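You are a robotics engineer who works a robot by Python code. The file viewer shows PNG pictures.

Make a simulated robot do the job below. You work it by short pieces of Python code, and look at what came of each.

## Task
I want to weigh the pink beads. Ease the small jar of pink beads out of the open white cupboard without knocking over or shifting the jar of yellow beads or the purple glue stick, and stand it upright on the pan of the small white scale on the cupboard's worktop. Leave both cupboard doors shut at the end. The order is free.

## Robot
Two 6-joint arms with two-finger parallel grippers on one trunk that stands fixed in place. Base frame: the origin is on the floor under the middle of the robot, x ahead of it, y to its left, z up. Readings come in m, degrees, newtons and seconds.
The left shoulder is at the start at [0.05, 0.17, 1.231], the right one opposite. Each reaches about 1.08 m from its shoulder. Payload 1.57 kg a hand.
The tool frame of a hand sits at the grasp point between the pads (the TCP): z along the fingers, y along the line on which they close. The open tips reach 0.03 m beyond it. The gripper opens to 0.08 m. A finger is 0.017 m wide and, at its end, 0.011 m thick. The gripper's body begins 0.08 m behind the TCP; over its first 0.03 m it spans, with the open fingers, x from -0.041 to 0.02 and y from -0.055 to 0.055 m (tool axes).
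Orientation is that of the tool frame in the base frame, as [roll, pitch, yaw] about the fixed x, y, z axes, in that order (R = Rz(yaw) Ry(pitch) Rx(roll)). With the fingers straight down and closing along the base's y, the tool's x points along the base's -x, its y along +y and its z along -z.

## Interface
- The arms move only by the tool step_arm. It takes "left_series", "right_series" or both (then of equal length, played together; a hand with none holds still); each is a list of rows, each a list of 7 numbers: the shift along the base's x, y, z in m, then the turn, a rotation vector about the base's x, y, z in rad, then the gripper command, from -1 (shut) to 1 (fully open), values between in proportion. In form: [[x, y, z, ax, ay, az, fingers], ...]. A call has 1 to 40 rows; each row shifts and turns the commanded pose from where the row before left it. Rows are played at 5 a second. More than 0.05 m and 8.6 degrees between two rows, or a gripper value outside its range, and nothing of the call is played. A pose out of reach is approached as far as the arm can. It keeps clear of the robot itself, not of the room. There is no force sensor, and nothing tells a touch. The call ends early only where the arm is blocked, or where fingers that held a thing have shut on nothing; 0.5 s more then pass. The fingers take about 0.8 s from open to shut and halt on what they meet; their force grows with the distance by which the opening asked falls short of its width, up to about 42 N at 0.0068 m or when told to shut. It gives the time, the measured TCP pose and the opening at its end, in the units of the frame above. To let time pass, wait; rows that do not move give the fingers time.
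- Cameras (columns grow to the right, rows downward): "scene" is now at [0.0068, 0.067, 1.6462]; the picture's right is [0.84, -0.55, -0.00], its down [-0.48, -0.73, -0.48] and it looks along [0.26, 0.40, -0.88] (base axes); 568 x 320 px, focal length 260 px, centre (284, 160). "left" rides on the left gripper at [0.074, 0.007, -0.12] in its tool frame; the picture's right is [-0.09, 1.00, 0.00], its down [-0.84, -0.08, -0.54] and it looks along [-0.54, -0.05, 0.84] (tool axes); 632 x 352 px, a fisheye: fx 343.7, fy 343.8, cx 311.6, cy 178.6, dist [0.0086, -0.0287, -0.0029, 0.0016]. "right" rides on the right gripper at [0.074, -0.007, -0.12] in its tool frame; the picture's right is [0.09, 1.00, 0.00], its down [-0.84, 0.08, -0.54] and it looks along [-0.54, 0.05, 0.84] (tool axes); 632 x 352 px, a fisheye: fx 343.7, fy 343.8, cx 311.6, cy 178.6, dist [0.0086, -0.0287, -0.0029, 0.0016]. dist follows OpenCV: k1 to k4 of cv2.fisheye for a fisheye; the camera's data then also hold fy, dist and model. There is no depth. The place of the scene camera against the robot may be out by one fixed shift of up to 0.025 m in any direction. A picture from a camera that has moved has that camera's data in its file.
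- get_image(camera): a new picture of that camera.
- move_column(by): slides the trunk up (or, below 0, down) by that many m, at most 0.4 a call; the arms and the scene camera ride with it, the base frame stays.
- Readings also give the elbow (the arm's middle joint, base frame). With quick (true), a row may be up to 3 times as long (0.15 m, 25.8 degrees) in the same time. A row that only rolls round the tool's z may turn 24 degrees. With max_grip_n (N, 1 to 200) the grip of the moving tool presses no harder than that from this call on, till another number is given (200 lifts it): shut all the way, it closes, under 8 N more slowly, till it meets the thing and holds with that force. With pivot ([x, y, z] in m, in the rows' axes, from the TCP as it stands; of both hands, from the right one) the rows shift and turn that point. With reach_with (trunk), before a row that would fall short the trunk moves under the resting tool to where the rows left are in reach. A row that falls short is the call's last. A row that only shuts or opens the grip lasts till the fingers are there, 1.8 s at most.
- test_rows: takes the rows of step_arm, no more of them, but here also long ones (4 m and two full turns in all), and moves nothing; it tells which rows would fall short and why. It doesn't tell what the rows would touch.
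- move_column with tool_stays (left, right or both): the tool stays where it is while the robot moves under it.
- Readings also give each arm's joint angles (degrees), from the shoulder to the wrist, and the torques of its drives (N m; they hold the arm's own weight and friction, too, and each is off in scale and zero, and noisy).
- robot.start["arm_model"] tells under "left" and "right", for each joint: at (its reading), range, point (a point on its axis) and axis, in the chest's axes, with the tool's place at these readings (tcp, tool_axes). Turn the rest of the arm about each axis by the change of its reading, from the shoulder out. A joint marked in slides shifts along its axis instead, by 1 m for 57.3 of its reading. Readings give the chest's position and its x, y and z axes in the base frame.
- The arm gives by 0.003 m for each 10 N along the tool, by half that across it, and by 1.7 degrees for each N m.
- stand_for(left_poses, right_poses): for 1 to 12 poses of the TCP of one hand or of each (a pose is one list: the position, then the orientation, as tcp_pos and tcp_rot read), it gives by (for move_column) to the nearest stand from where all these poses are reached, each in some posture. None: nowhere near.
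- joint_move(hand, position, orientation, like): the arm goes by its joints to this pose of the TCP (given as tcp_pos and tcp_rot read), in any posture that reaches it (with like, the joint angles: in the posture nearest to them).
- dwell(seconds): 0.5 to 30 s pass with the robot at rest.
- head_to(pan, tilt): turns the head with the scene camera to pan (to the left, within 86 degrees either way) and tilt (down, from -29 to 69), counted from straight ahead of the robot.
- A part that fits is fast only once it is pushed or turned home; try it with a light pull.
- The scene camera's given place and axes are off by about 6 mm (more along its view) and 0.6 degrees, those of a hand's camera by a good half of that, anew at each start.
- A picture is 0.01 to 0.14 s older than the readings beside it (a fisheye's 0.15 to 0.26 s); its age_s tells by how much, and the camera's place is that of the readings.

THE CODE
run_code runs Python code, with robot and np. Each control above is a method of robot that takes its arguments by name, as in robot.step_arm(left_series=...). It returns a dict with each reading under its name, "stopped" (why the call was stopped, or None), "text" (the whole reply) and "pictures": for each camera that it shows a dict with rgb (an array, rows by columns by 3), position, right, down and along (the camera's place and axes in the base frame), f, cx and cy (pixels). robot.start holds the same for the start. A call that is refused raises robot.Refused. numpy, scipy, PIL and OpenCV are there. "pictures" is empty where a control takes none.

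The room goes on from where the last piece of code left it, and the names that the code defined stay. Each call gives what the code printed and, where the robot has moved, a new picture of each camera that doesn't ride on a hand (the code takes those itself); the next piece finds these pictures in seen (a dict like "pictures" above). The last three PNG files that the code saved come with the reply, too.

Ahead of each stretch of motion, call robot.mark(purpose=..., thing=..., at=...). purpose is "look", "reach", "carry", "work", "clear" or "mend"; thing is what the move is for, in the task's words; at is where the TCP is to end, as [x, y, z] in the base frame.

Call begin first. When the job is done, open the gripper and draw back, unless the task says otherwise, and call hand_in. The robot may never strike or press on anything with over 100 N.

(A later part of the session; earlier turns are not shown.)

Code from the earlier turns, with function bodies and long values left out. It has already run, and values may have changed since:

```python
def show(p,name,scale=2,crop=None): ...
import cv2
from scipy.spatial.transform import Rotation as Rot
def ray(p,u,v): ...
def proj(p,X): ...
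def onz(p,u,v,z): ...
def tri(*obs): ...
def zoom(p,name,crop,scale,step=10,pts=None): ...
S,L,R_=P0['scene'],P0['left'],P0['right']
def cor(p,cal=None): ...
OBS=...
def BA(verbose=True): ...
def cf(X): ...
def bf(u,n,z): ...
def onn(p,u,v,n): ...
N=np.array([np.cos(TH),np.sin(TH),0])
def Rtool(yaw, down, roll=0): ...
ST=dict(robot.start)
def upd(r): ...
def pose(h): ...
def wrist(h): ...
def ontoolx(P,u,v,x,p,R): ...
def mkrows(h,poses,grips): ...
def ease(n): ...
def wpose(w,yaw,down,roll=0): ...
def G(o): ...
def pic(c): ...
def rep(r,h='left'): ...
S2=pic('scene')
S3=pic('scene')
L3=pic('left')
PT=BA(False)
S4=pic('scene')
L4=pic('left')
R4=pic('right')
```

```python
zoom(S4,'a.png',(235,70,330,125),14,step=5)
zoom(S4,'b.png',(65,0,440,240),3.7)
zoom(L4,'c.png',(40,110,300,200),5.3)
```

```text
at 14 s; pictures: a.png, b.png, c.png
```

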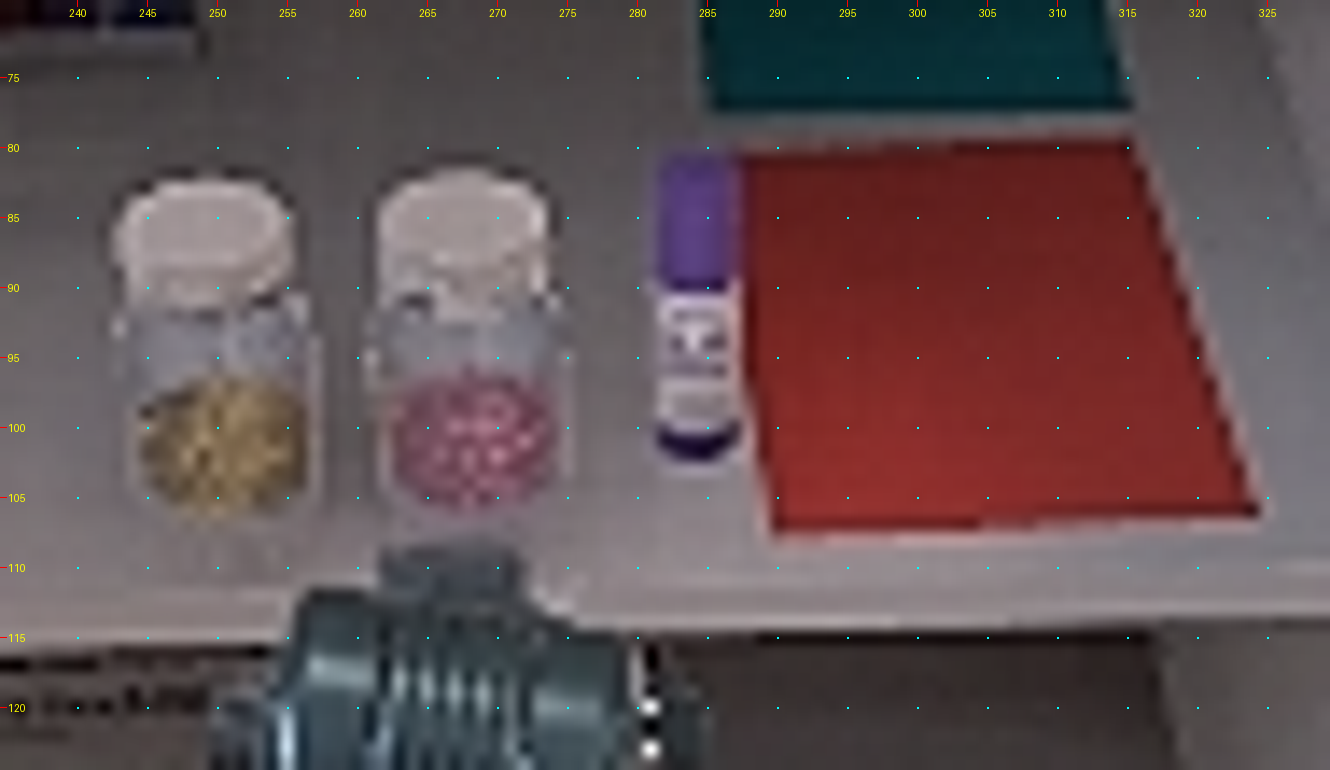

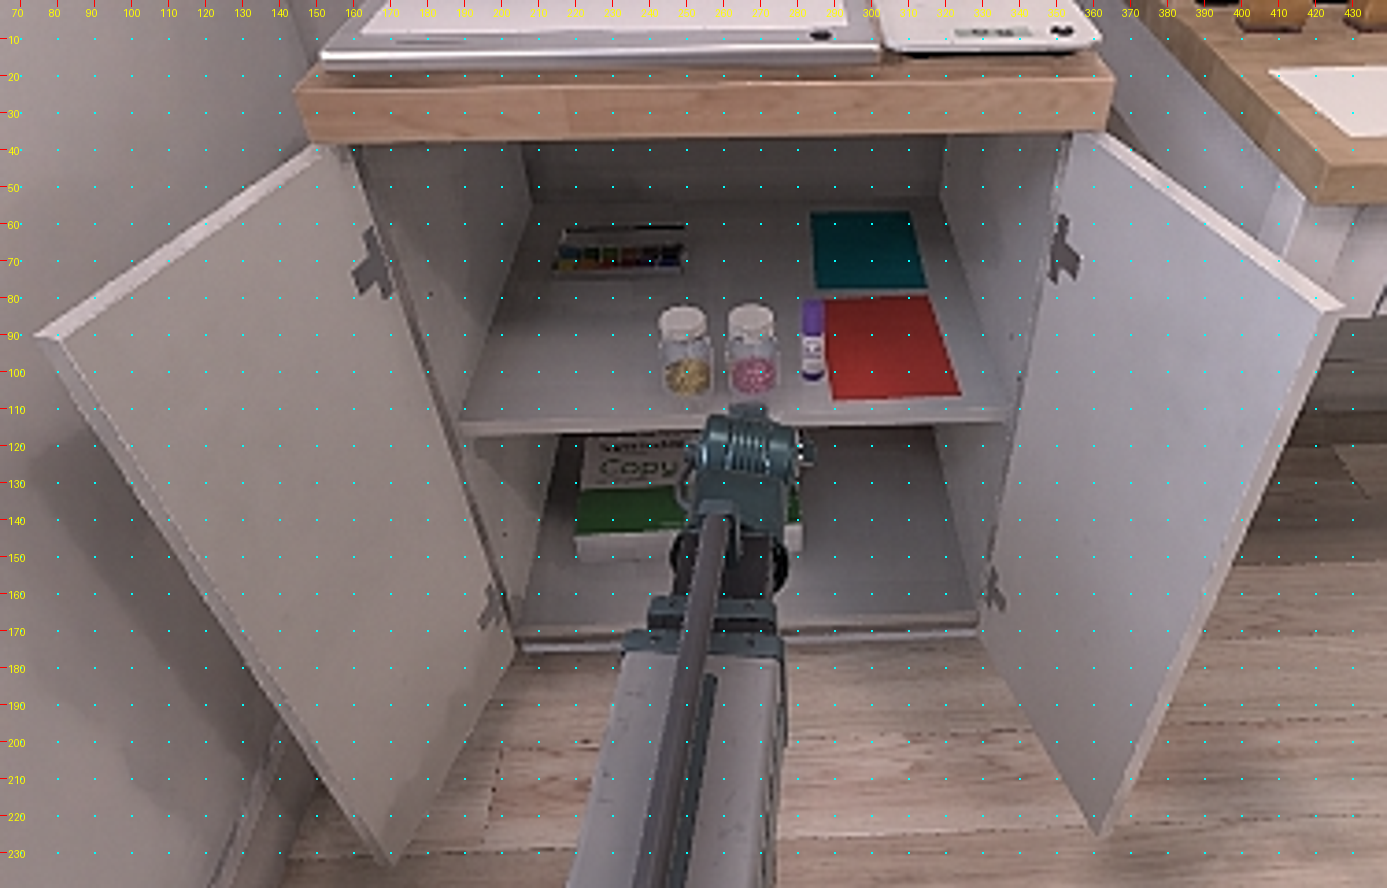

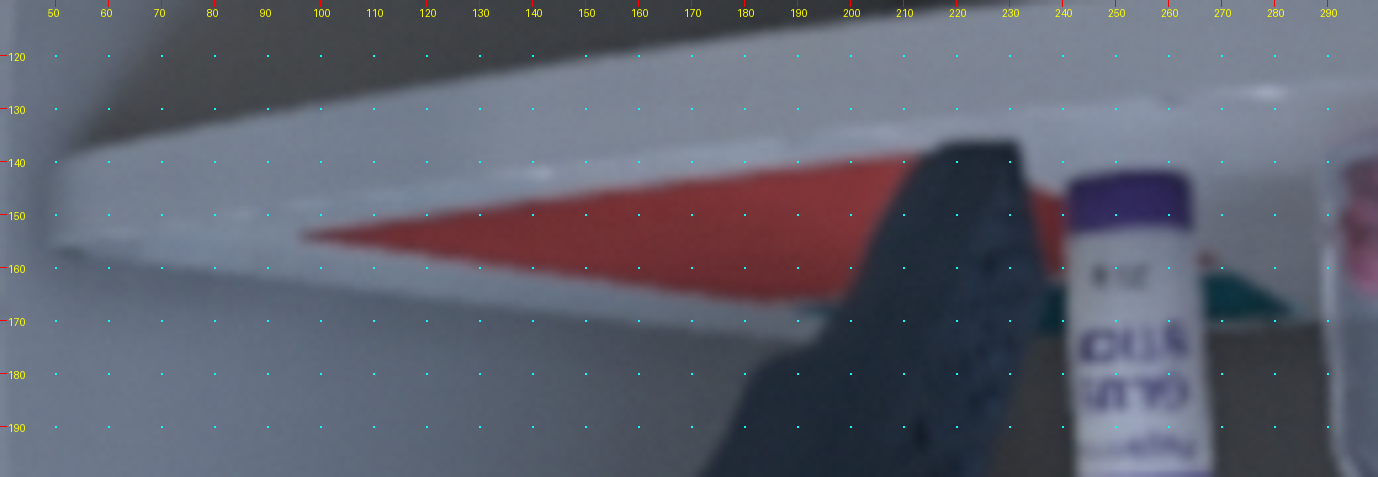

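```python
OBS['button']+=[(S4,351.5,7.9)];OBS['padbtn']+=[(S4,286.4,9.0)]
OBS['topFR']+=[(S4,365.7,20.7)];OBS['topFL']+=[(S4,143.8,24.3)]
OBS['w3']+=[(S4,406.8,18.4)];OBS['w1']+=[(S4,430,36.6)]
OBS['redFR']=[(S4,324.6,106.4),(L4,95.5,154),(S3,315.4,171.1),(S2,311.2,201)]
OBS['gluecapline']=[(S4,284.4,90.3),(L4,255.6,200)]
OBS['gluebot']=[(S4,284.3,102.5),(L4,252.3,141.8)]
OBS['plid']=[(S4,267.5,85.1),(L4,324.6,231.8),(S,318.5,117.8)]
OBS['ylid']=[(S4,249.1,85.7),(L4,401.5,225.5),(S,305.8,115.8)]
OBS['LtipO']=[(S4,73.8,89.8),(S3,143.3,197.8),(S2,169.3,237.2)]
OBS['RtipO']=[(S4,428.3,82.2),(S3,380.6,189.5),(S2,363,229.8)]
OBS['Lbot']=[(S4,170.5,233.5),(S3,195,273)]
OBS['Rbot']=[(S4,361,225.5),(S3,344.3,265.6),(S2,337,283.7)]
PT=BA(False)
for n in ['button','disp','logo','padbtn','topFR','topFL','hR','glue','pink','redFR','gluecapline','gluebot','plid','ylid','LtipO','RtipO','Lbot','Rbot']:
    print(n,cf(PT[n]),[np.round(proj(cor(p),PT[n])-[u,v],1).tolist() for p,u,v in OBS[n]])
L4c=cor(L4); n0=cf(PT['plid'])[1]
for nm,u,v in [('lid R',297.5,225),('lid L',350.3,222),('lid bottom',324,216.5),('ring',324,212),('body R',290,185),('body L',352,182),('shoulder',352.3,192),('ybody R',368,181),('ylid R',375.5,220),('glue L',269.7,222)]:
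    print(nm,cf(onn(L4c,u,v,n0+(0.016 if 'glue' in nm else 0))))
p,R=pose('left')
for u,v in [(231.5,136.2),(396.5,122.5),(182,178),(450,158.5)]: print('finger',ontoolx(L4c,u,v,0.0085,p,R))
```

```text
scene [ 0.0011  0.0003 -0.0007 -0.0003  0.0017 -0.0046 -0.0038 -0.0073 -0.012 ]
left [ 0.0002 -0.0001 -0.0022 -0.0004  0.0008 -0.002  -0.      0.      0.    ]
right [-0.0005 -0.0002  0.0019 -0.0011  0.0002  0.0005  0.     -0.     -0.    ]
button [0.2199 0.896  0.7667] [[0.2, -0.1], [0.0, -0.3], [0.0, 0.0], [0.5, 0.0], [0.0, 0.3], [0.2, -0.0]]
disp [0.1655 0.8976 0.7656] [[-0.1, -0.1], [0.4, 0.1], [0.1, 0.1], [-0.1, -0.1], [0.1, 0.2]]
logo [0.1628 1.0749 0.7651] [[-0.1, -0.2], [0.1, 0.0], [0.3, 0.1], [-0.1, 0.1]]
padbtn [0.0295 0.8819 0.7699] [[0.3, -0.1], [-0.0, 0.2], [0.1, -0.0], [0.0, -0.0]]
topFR [0.2537 0.8495 0.7456] [[-0.7, 1.2], [-0.0, -0.1], [-0.0, -0.2], [0.3, -0.8], [0.2, 0.5], [0.1, 0.4]]
topFL [-0.3651  0.8503  0.745 ] [[-0.1, -0.2], [-0.3, 0.2], [0.4, 0.0], [0.1, -0.0]]
hR [0.3562 0.6324 0.6631] [[0.2, -0.3], [-0.2, -0.5], [-0.8, 0.4], [0.8, -1.0]]
glue [0.0293 0.9798 0.475 ] [[-0.2, -0.2], [0.5, 0.6], [0.1, 0.3], [0.2, 0.4]]
pink [-0.0374  0.9626  0.4153] [[-0.0, 0.1], [0.1, 0.2]]
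redFR [0.1888 0.9361 0.4036] [[-0.2, -0.5], [-0.2, -0.2], [0.0, -0.1], [0.1, 0.3]]
gluecapline [0.0285 0.9681 0.4596] [[-0.3, -0.1], [-0.2, -0.0]]
gluebot [0.0281 0.9672 0.4044] [[-0.4, -0.1], [-0.2, -0.1]]
plid [-0.0348  0.9547  0.4918] [[0.1, -0.2], [0.1, -0.1], [0.1, 0.2]]
ylid [-0.1041  0.9542  0.4916] [[0.1, -0.3], [0.2, -0.1], [0.3, 0.2]]
LtipO [-0.4449  0.5847  0.7026] [[-0.2, 0.1], [0.3, -0.1], [-0.0, -0.0]]
RtipO [0.3313 0.579  0.7053] [[-0.0, -0.0], [0.1, 0.1], [-0.1, -0.1]]
Lbot [-0.4245  0.5744  0.0905] [[-0.1, 0.1], [0.1, -0.1]]
Rbot [0.3191 0.5824 0.074 ] [[0.2, 0.1], [0.1, -0.3], [-0.4, 0.1]]
lid R [-0.011   0.9547  0.4842]
lid L [-0.058   0.9547  0.4847]
lid bottom [-0.0351  0.9547  0.4782]
ring [-0.0354  0.9547  0.4742]
body R [-0.0069  0.9547  0.4481]
body L [-0.062   0.9547  0.4495]
shoulder [-0.0617  0.9547  0.4583]
ybody R [-0.0763  0.9547  0.4496]
ylid R [-0.0807  0.9547  0.4847]
glue L [0.0168 0.9707 0.4813]
finger [ 0.0085 -0.0386  0.021 ]
finger [0.0085 0.0391 0.0218]
finger [ 0.0085 -0.0522 -0.0137]
finger [ 0.0085  0.0528 -0.014 ]
at 14 s; pictures: none, as the robot has not moved
```

```python
w0=wrist('left'); print(cf(w0))
PD=np.degrees(np.arcsin((w0[2]-0.4835)/0.226)); print(PD)
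JU,JN=-0.0346,0.955
wg=bf(JU,JN-0.226*np.cos(np.radians(PD)),w0[2])
w1=wg-0.062*N
robot.mark(purpose='reach',thing='the small jar of pink beads',at=[float(x) for x in wpose(wg,45,PD)[0]])
ss=ease(8)
poses=[wpose(w0+(w1-w0)*s,45,34.8+(PD-34.8)*s) for s in ss]
rows=mkrows('left',poses,G(0.058))
t=robot.test_rows(left_series=rows)['text'];print(t)
if 'every row' in t:
    rep(robot.step_arm(left_series=rows))
    L5=pic('left');S5=pic('scene')
    zoom(L5,'a.png',(150,0,500,240),4,pts=None)
    print('target',cf(poses[-1][0]))
```

```text
[-0.0361  0.6129  0.5712]
22.821579603118643
every row is in reach
stopped None t 16.7 tcp [-0.0344  0.8892  0.4858] [-179.5, 67.0, -134.5] open 0.0583 q [39.6, 0.0, 2.8, 4.8, -12.3, -23.5, 13.6] tq [-0.24, -0.02, -0.08, 0.16, -0.11, 0.89, 0.0] chest [0.0004, 0.0007, 0.5733]
target [-0.0346  0.8875  0.4858]
at 17 s; pictures: scene, a.png
```

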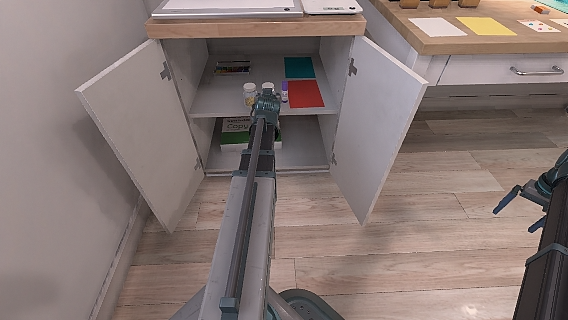

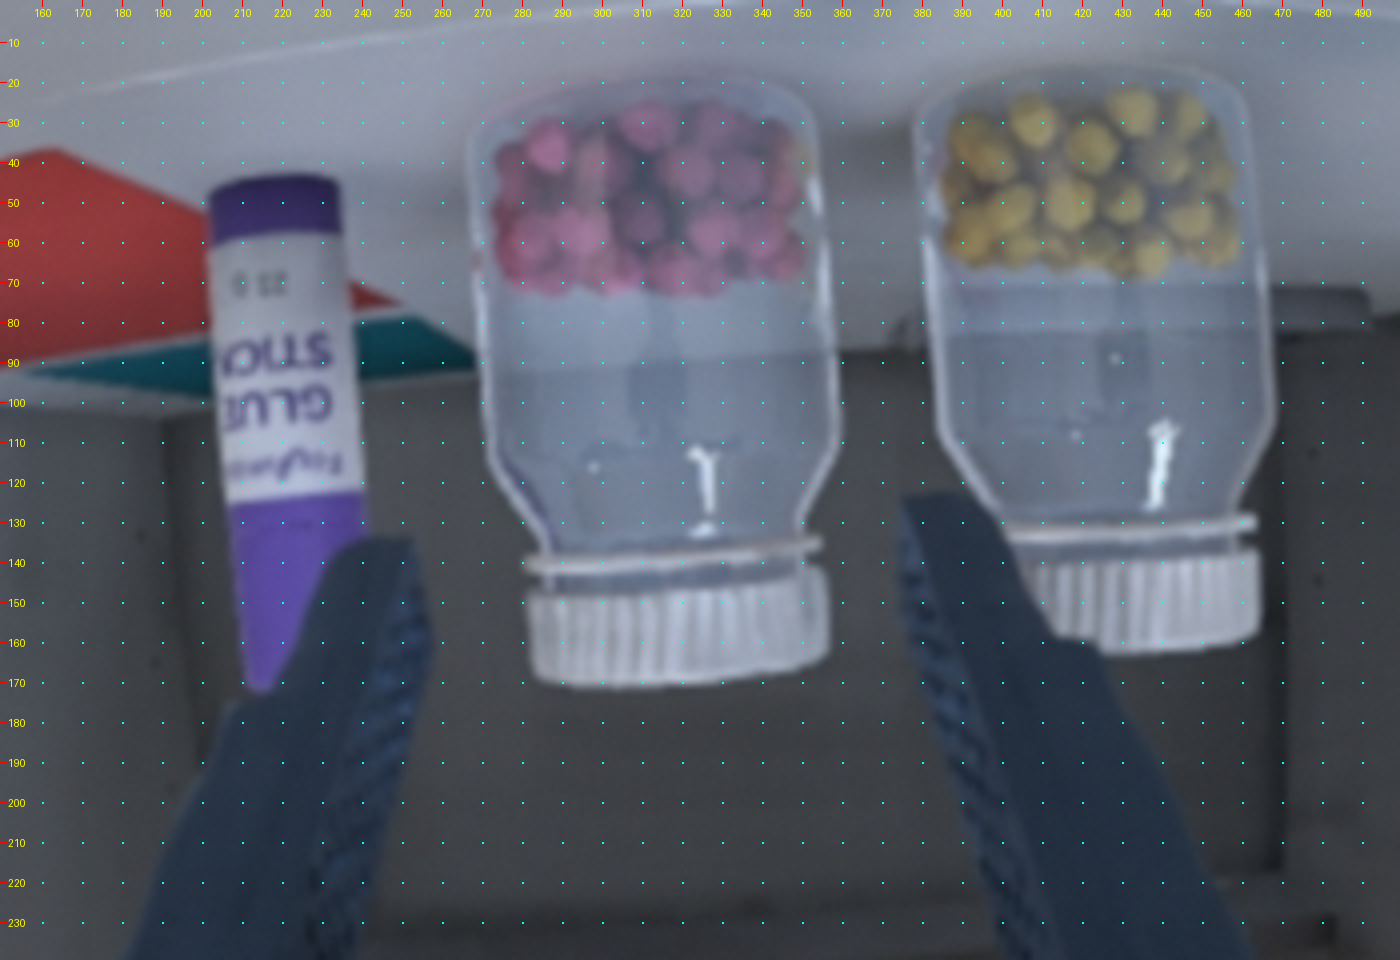

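```python
L5c=cor(L5)
for n0 in (0.950,0.955,0.96):
  print(n0)
  for P_,pp in ((L4c,[(297.5,225),(350.3,222),(290,185),(352,182),(368,181)]),(L5c,[(281.6,156),(356.6,153),(270.3,103),(359.6,100),(382.7,100)])):
    X=np.array([cf(onn(P_,u,v,n0)) for u,v in pp]); print(X[:,0],X[:,2],'lid',X[0,0]-X[1,0],X[:2,0].mean(),'body',X[2,0]-X[3,0])
print('ring',cf(onn(L5c,280.3,140.3,0.955)),cf(onn(L5c,355,135.3,0.955)),'lid top front',cf(onn(L5c,319,170.6,0.955-0.0235)),'lid bottom front',cf(onn(L5c,318,146.5,0.955-0.0235)))
print('glue bottom',cf(onn(L5c,218,42.8,0.9672)), 'jar bottom',cf(onn(L5c,310,18,0.955-0.025)))
p,R=pose('left')
for u,v in [(252.5,133.8),(375,123.5)]: print('finger',ontoolx(L5c,u,v,0.0085,p,R))
print('cam',cf(L5c['position']))
```

```text
0.95
[-0.0115 -0.0578 -0.0074 -0.0617 -0.0758] [0.4837 0.4843 0.4482 0.4495 0.4497] lid 0.04630007135533865 -0.03464760425269979 body 0.054300281973570806
[-0.0129 -0.0579 -0.0089 -0.0619 -0.0757] [0.4856 0.4872 0.4533 0.4557 0.4565] lid 0.04499456190316932 -0.03539534326183217 body 0.053005945275326746
0.955
[-0.011  -0.0581 -0.0069 -0.0621 -0.0764] [0.4842 0.4848 0.4481 0.4495 0.4496] lid 0.04707239994593248 -0.03453074474339308 body 0.055206061576449396
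[-0.0122 -0.0583 -0.0081 -0.0624 -0.0766] [0.4861 0.4877 0.453  0.4555 0.4563] lid 0.046095363049936874 -0.03528030910341429 body 0.05430274655255981
0.96
[-0.0105 -0.0583 -0.0063 -0.0624 -0.077 ] [0.4847 0.4853 0.448  0.4494 0.4495] lid 0.04784472853652631 -0.03441388523408636 body 0.05611184117932823
[-0.0116 -0.0588 -0.0073 -0.0629 -0.0775] [0.4866 0.4882 0.4527 0.4553 0.4561] lid 0.04719616419670418 -0.03516527494499647 body 0.05559954782979272
ring [-0.0123  0.955   0.4764] [-0.0581  0.955   0.4768] lid top front [-0.0351  0.9315  0.4934] lid bottom front [-0.0356  0.9315  0.4802]
glue bottom [0.0261 0.9672 0.4074] jar bottom [-0.037   0.93    0.4094]
finger [ 0.0085 -0.0285  0.0217]
finger [0.0085 0.0293 0.0221]
cam [-0.0401  0.7456  0.4655]
at 17 s; pictures: none, as the robot has not moved
```

```python
L5b=pic('left'); print(np.abs(L5b['rgb'].astype(float)-L5['rgb']).mean(), cv2.phaseCorrelate(L5b['rgb'][:170,190:480].mean(2),L5['rgb'][:170,190:480].mean(2)))
prs={'gluecap':((255.6,200),(223.3,124),0.0235),'ybead':((389.7,151.7),(416.7,50.3),-0.018),'pbead':((302.8,143),(287,35.2),-0.012)}
for n0 in (0.95,0.955,0.96,0.965):
    A={k:cf(onn(L4c,*v[0],n0+v[2])) for k,v in prs.items()};B={k:cf(onn(L5c,*v[1],n0+v[2])) for k,v in prs.items()}
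    print(n0,{k:(B[k]-A[k])[[0,2]]*1000 for k in A})
zoom(S5,'a.png',(235,70,330,125),14,step=5)
```

```text
5.59413208429229 ((0.016883597800784855, -0.0013766452160552944), 1.0040632459188292)
0.95 {'gluecap': array([-1.0184,  3.0037]), 'ybead': array([-0.3803,  3.0476]), 'pbead': array([-1.0496,  2.1191])}
0.955 {'gluecap': array([-0.6146,  2.8717]), 'ybead': array([-0.9069,  2.5973]), 'pbead': array([-0.9485,  1.5494])}
0.96 {'gluecap': array([-0.2107,  2.7398]), 'ybead': array([-1.4335,  2.147 ]), 'pbead': array([-0.8474,  0.9797])}
0.965 {'gluecap': array([0.1931, 2.6078]), 'ybead': array([-1.9601,  1.6967]), 'pbead': array([-0.7463,  0.41  ])}
at 17 s; pictures: a.png
```

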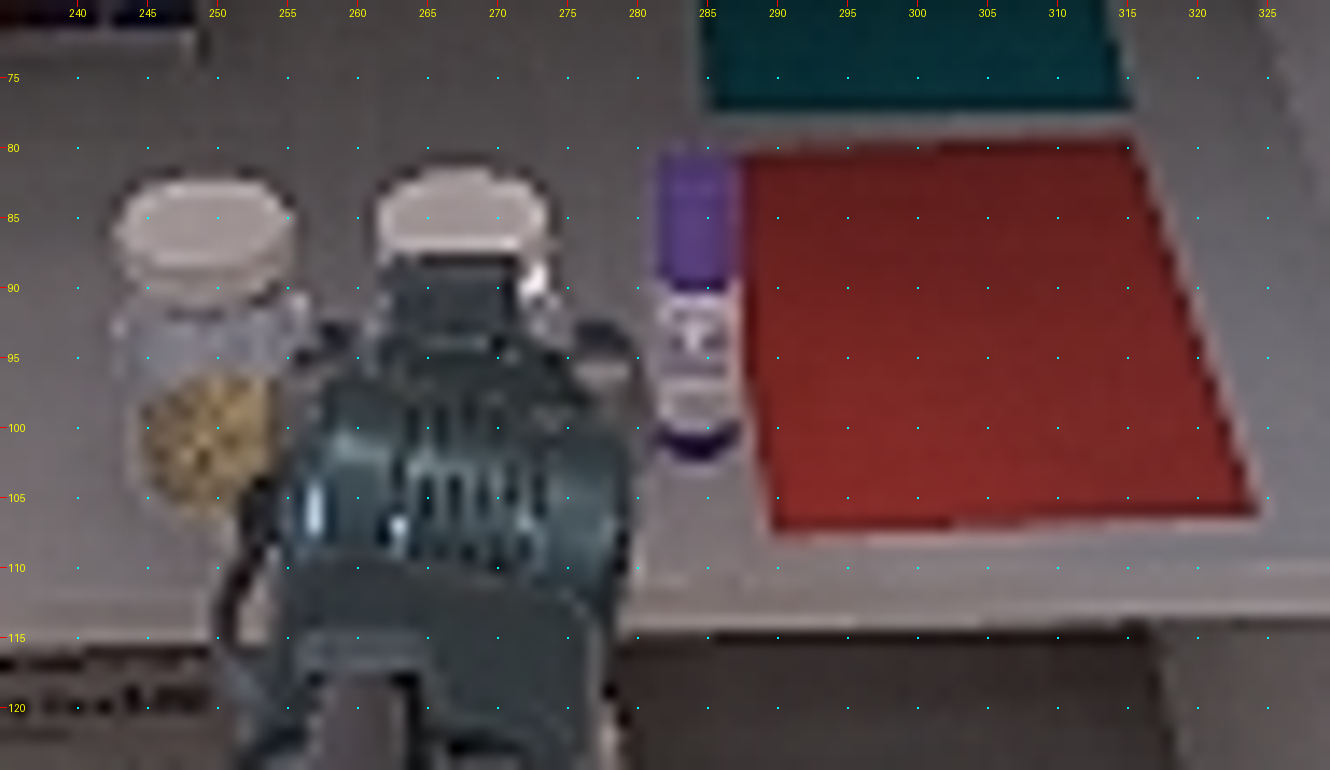

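```python
p,R=pose('left')
tgt=bf(-0.035,0.949,p[2])
rows=mkrows('left',[(p+(tgt-p)*s,R) for s in ease(8)],G(0.058))
rep(robot.step_arm(left_series=rows))
L6=pic('left');S6=pic('scene')
zoom(L6,'a.png',(120,0,540,260),3.3)
```

```text
stopped None t 18.6 tcp [-0.0349  0.9489  0.4869] [-179.5, 67.0, -134.5] open 0.0583 q [40.2, 0.0, 4.5, 6.5, -10.8, -23.4, 12.0] tq [0.43, -0.05, -0.4, -0.43, 0.02, 0.88, -0.04] chest [0.0004, 0.0007, 0.5733]
at 19 s; pictures: scene, a.png
```

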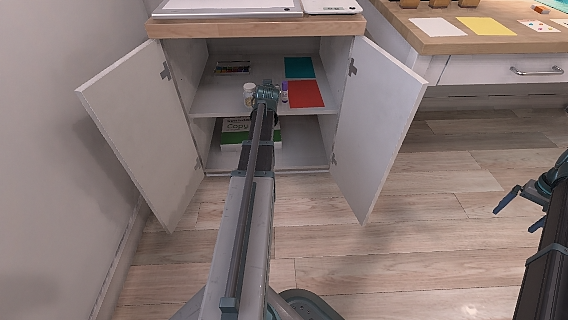

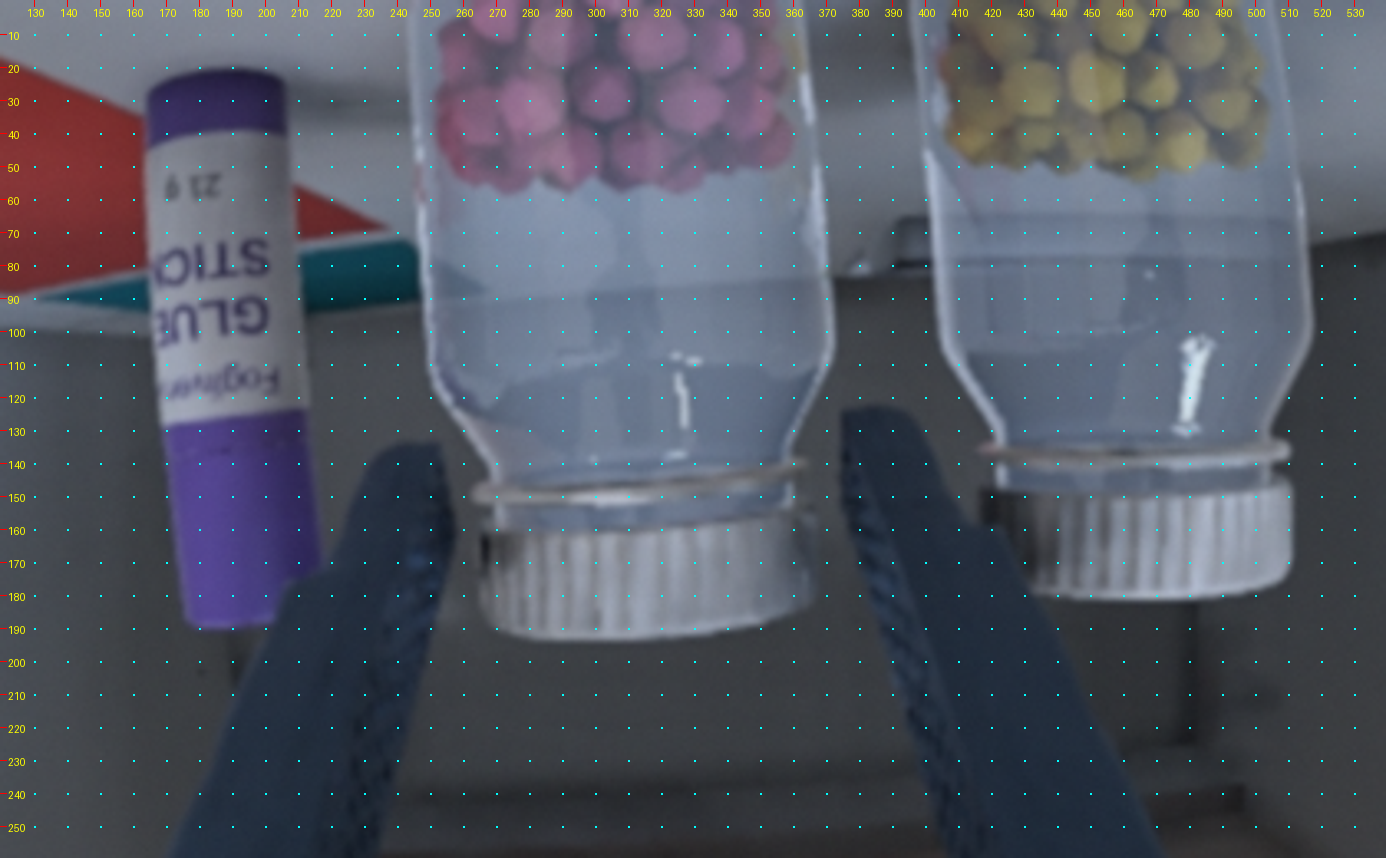

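```python
L6c=cor(L6)
print('lid',cf(onn(L6c,264.3,170,0.955)),cf(onn(L6c,366,166,0.955)),'glue bottom',cf(onn(L6c,184,20.5,0.9672)))
r=robot.step_arm(left_series=[[0,0,0,0,0,0,-1]],max_grip_n=20); rep(r); print(r['text'][:300])
L7=pic('left'); GRASP=pose('left')
if 0.040<ST['left_opening']<0.051:
    robot.mark(purpose='carry',thing='the small jar of pink beads',at=[float(x) for x in bf(0.165,0.98,0.846)])
    rep(robot.move_column(by=0.015))
    L8=pic('left')
    zoom(L8,'b.png',(120,0,540,260),3.3)
zoom(L7,'a.png',(120,0,540,260),3.3)
```

```text
lid [-0.0134  0.955   0.486 ] [-0.0582  0.955   0.4876] glue bottom [0.0242 0.9672 0.4085]
stopped None t 20.3 tcp [-0.0346  0.9487  0.4867] [-179.6, 66.8, -134.6] open 0.0449 q [40.2, 0.0, 4.5, 6.5, -11.0, -23.4, 12.2] tq [-0.39, -0.04, -0.49, -0.11, -0.1, 0.81, 0.01] chest [0.0004, 0.0007, 0.5733]
t: 20.3
left_tcp_pos: [0.6463, 0.6953, 0.4867]
left_tcp_rot: [-179.6, 66.8, -134.6]
left_opening: 0.0449
left_joint angles: [40.2, 0.0, 4.5, 6.5, -11.0, -23.4, 12.2]
left_joint torques: [-0.39, -0.04, -0.49, -0.11, -0.1, 0.81, 0.01]
left_elbow: [0.426, 0.4894, 0.5743]
right_tcp_pos: [0.793, -0.1708,
stopped None t 21.2 tcp [-0.0337  0.9488  0.5005] [-179.7, 66.8, -134.8] open 0.0448 q [40.2, 0.0, 4.5, 6.5, -11.0, -23.4, 12.2] tq [-0.04, -0.04, -0.3, -0.24, -0.11, 1.08, 0.01] chest [0.001, 0.0018, 0.5871]
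at 21 s; pictures: scene, b.png, a.png
```

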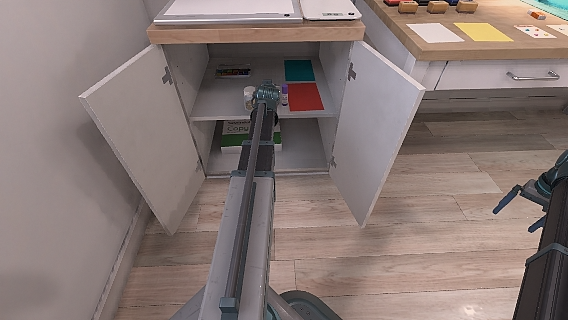

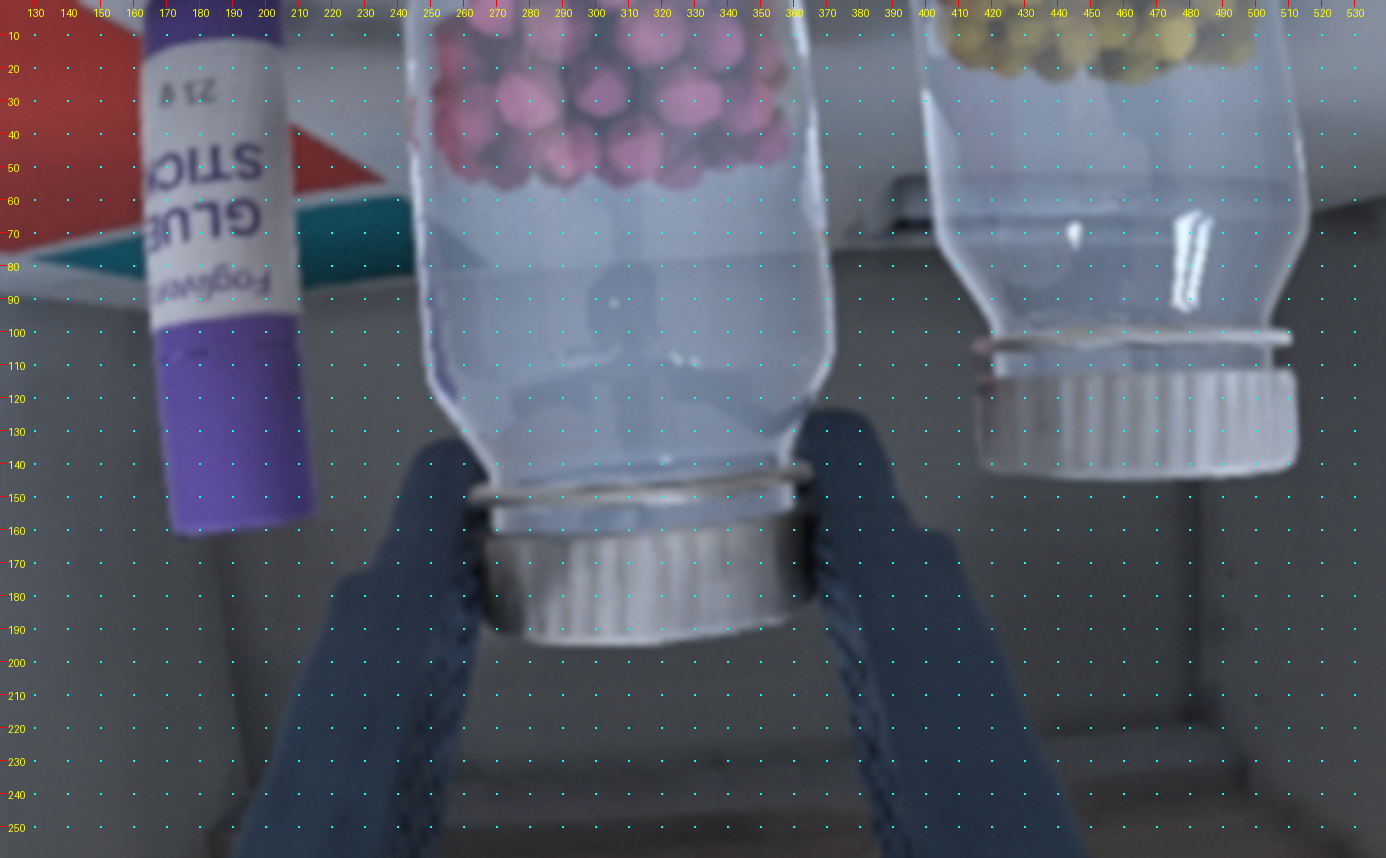

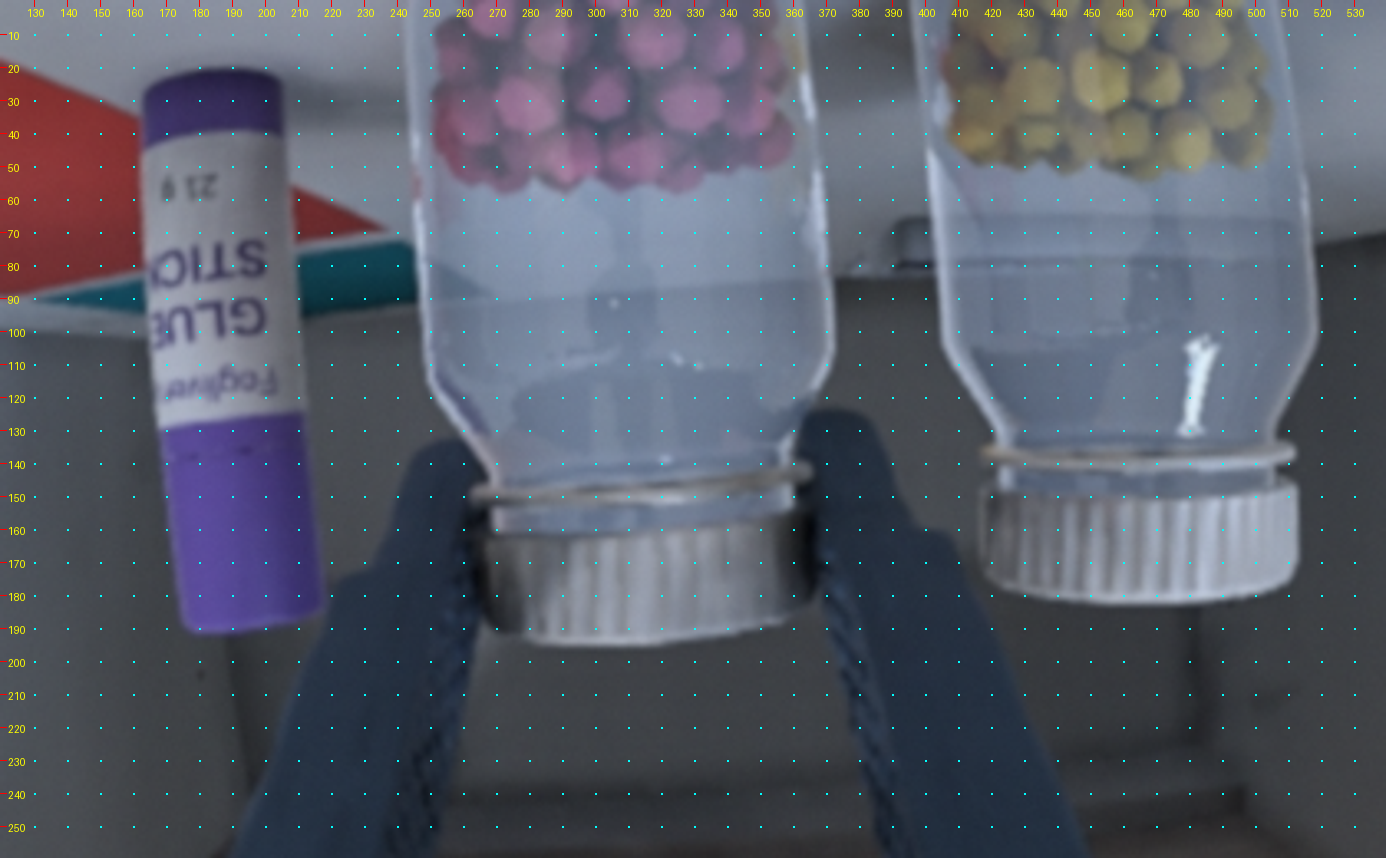

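```python
def bez(P,t):
    P=[np.array(x,float) for x in P]
    while len(P)>1: P=[a+(b-a)*t for a,b in zip(P,P[1:])]
    return P[0]
def arc(fun,n,w=None,e=ease):
    t=np.linspace(0,1,600); X=np.array([fun(x) for x in t]); W=X*(w if w is not None else 1)
    s=np.r_[0,np.cumsum(np.linalg.norm(np.diff(W,axis=0),axis=1))]
    return [fun(np.interp(k*s[-1],s,t)) for k in e(n)]
p,R=pose('left'); c=cf(p)
ctrl=[(c[0],c[1],0),(c[0],0.87,0),(c[0]-0.005,0.80,0),(0.03,0.785,-5),(0.12,0.783,-12)]
pts=arc(lambda t:bez(ctrl,t),15,np.array([1,1,0]))
print(np.array(pts))
poses=[(bf(a,b,c[2]),Rot.from_euler('z',y,degrees=True)*R) for a,b,y in pts]
rows=mkrows('left',poses,-1)
t=robot.test_rows(left_series=rows)['text'];print(t)
if 'every row' in t:
    rep(robot.step_arm(left_series=rows))
    L9=pic('left');S9=pic('scene')
    show(L9,'a.png',2); zoom(S9,'b.png',(235,70,330,125),14,step=5)
```

```text
[[ -0.0337   0.9458  -0.    ]
 [ -0.0337   0.9371  -0.001 ]
 [ -0.0337   0.9229  -0.0114]
 [ -0.0334   0.9039  -0.0609]
 [ -0.0318   0.881   -0.2221]
 [ -0.027    0.8555  -0.6377]
 [ -0.016    0.8302  -1.5296]
 [  0.0032   0.8095  -3.0289]
 [  0.0276   0.7964  -4.9009]
 [  0.0525   0.7893  -6.8051]
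 [  0.0752   0.7858  -8.5411]
 [  0.0941   0.7841  -9.9952]
 [  0.1083   0.7834 -11.0898]
 [  0.117    0.7831 -11.7695]
 [  0.12     0.783  -12.    ]]
every row is in reach
stopped None t 24.5 tcp [0.1213 0.7833 0.5014] [-179.8, 67.0, -146.7] open 0.0448 q [24.2, 0.0, 0.8, 2.6, -19.9, -24.4, 21.8] tq [0.11, -0.01, -0.22, -0.36, -0.07, 0.98, -0.06] chest [0.001, 0.0016, 0.5871]
at 25 s; pictures: scene, a.png, b.png
```

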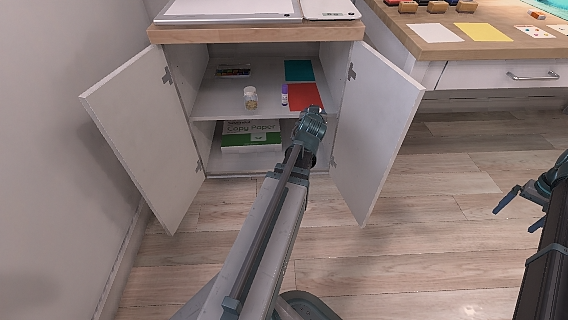

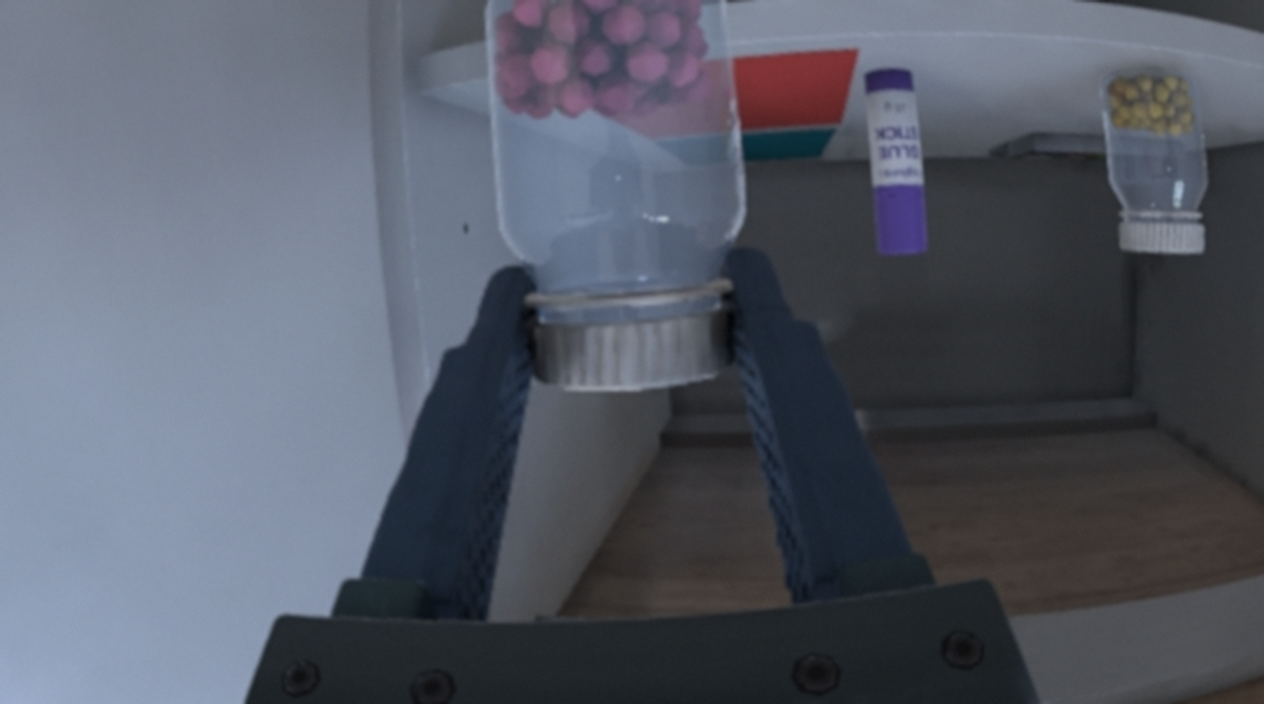

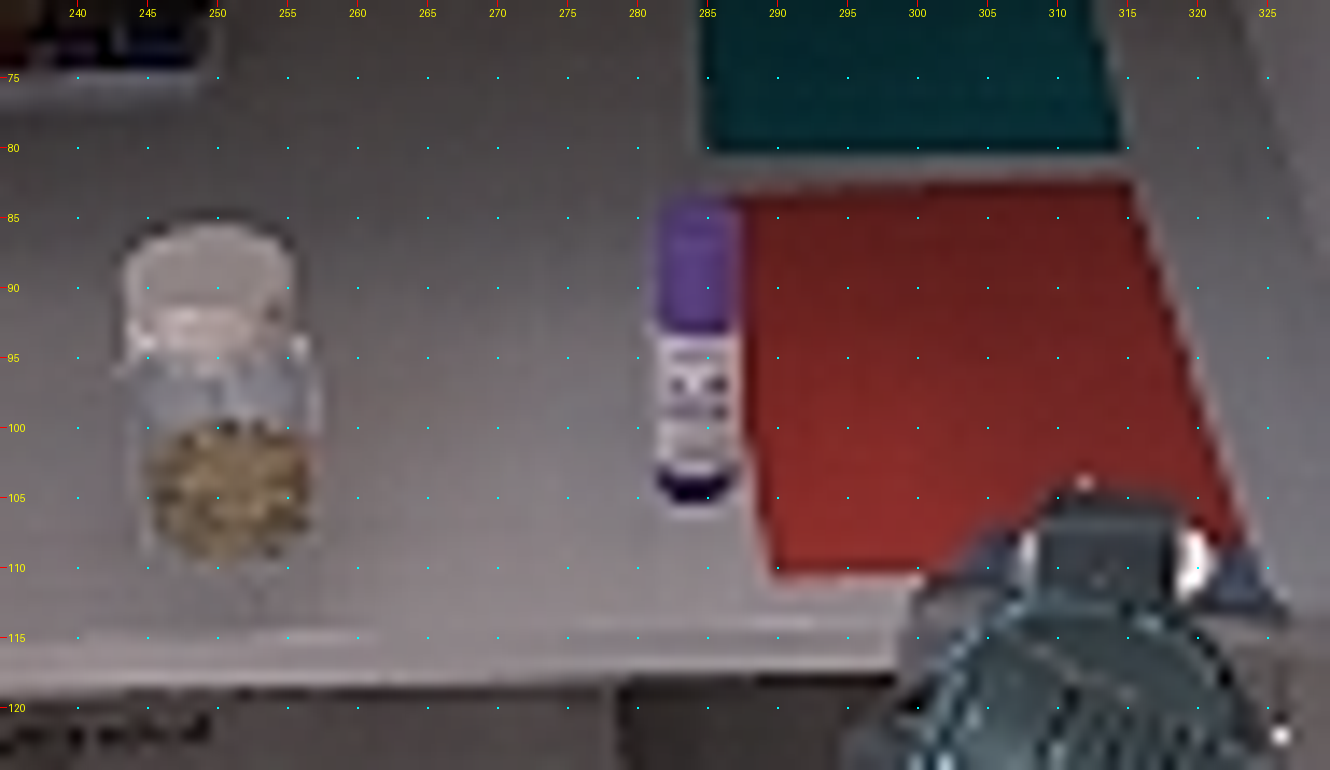

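```python
rep(robot.move_column(by=0.372))
L10=pic('left');S10=pic('scene')
zoom(L10,'a.png',(120,0,632,200),2.8); zoom(S10,'b.png',(270,70,370,150),12,step=5)
for n in ['button','disp','logo','padbtn']: print(n,proj(cor(L10),PT[n]))
S3c=cor(S3)
for u,v in [(294.3,93),(331.2,91.5),(341,121.5),(297.8,122.3)]: print(cf(onz(S3c,u,v,0.766)))
```

```text
stopped None t 29.3 tcp [0.1206 0.7829 0.8734] [-179.8, 67.0, -146.8] open 0.0448 q [24.2, 0.0, 0.8, 2.6, -19.8, -24.4, 21.7] tq [0.44, 0.03, -0.38, -0.29, -0.05, 1.02, -0.05] chest [0.0016, 0.0001, 0.9601]
button [219.6806  26.8984]
disp [281.8929  13.2851]
logo [328.8888  50.4442]
padbtn [463.0996  -4.3852]
[0.0807 1.0856 0.766 ]
[0.2479 1.0909 0.766 ]
[0.2478 0.8713 0.766 ]
[0.078  0.8738 0.766 ]
at 29 s; pictures: scene, a.png, b.png
```

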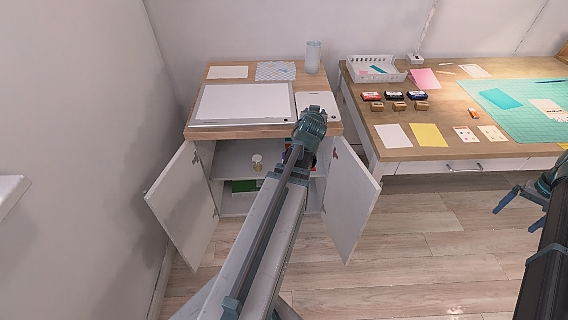

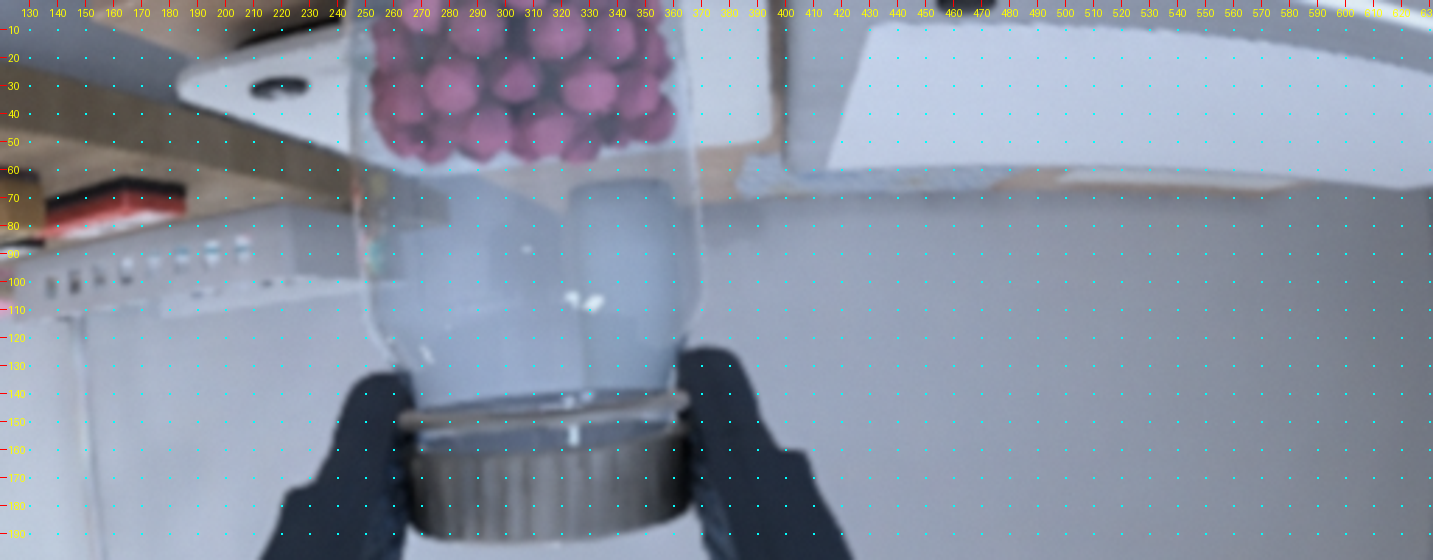

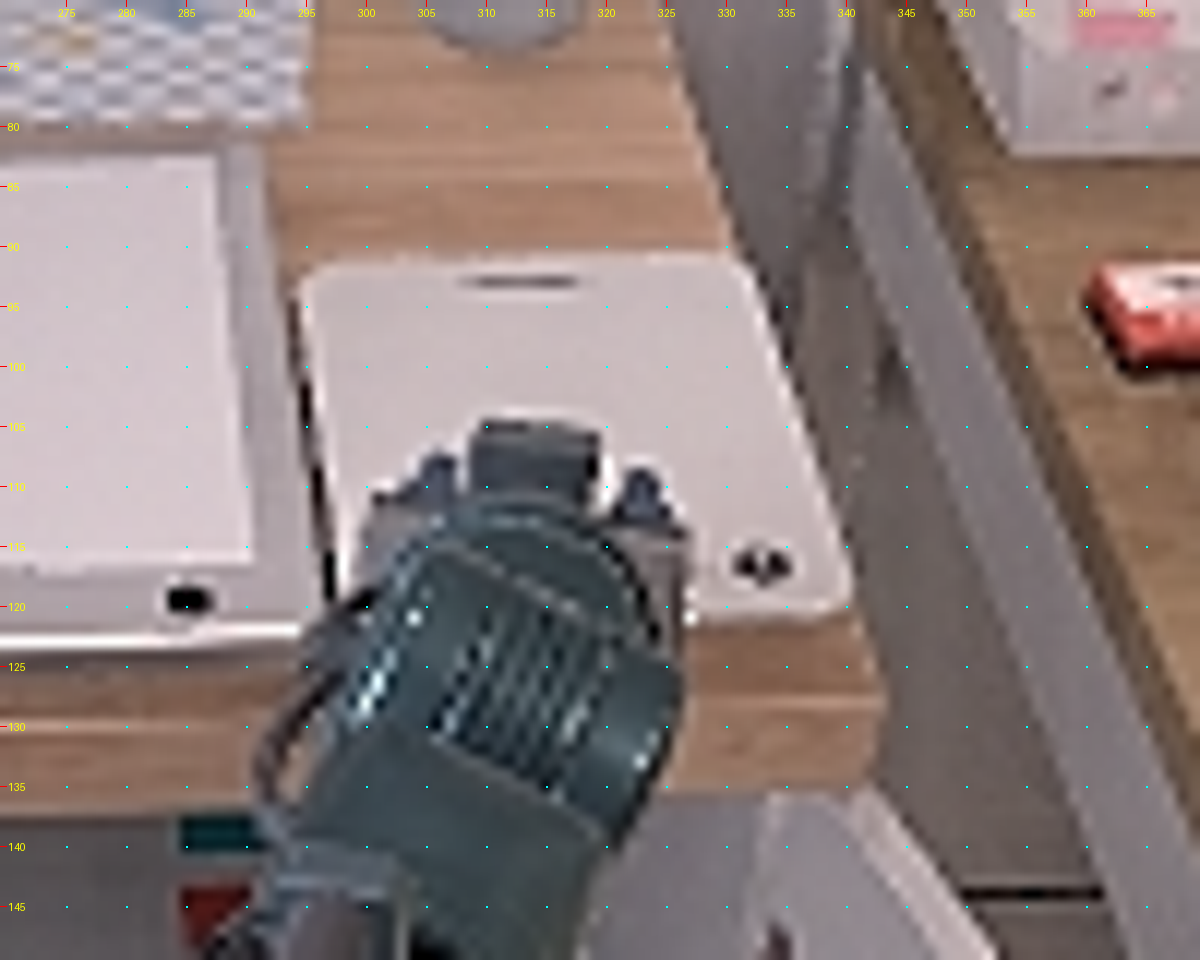

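```python
print('button',cf(onn(cor(L10),219,30.7,0.896)))
p,R=pose('left')
tgt=bf(0.1628,0.980,p[2])
rows=mkrows('left',[(p+(tgt-p)*s,R) for s in ease(10)],-1)
rep(robot.step_arm(left_series=rows))
L11=pic('left');S11=pic('scene')
zoom(L11,'a.png',(120,0,632,200),2.8); zoom(S11,'b.png',(270,60,370,140),12,step=5)
```

```text
button [0.2207 0.896  0.7699]
stopped None t 31.6 tcp [0.1621 0.9808 0.8737] [-179.7, 67.1, -146.7] open 0.0448 q [26.9, 0.0, 6.5, 8.2, -14.0, -23.5, 15.4] tq [0.34, -0.02, -0.77, -0.67, -0.02, 1.07, -0.05] chest [0.0019, 0.0003, 0.9601]
at 32 s; pictures: scene, a.png, b.png
```

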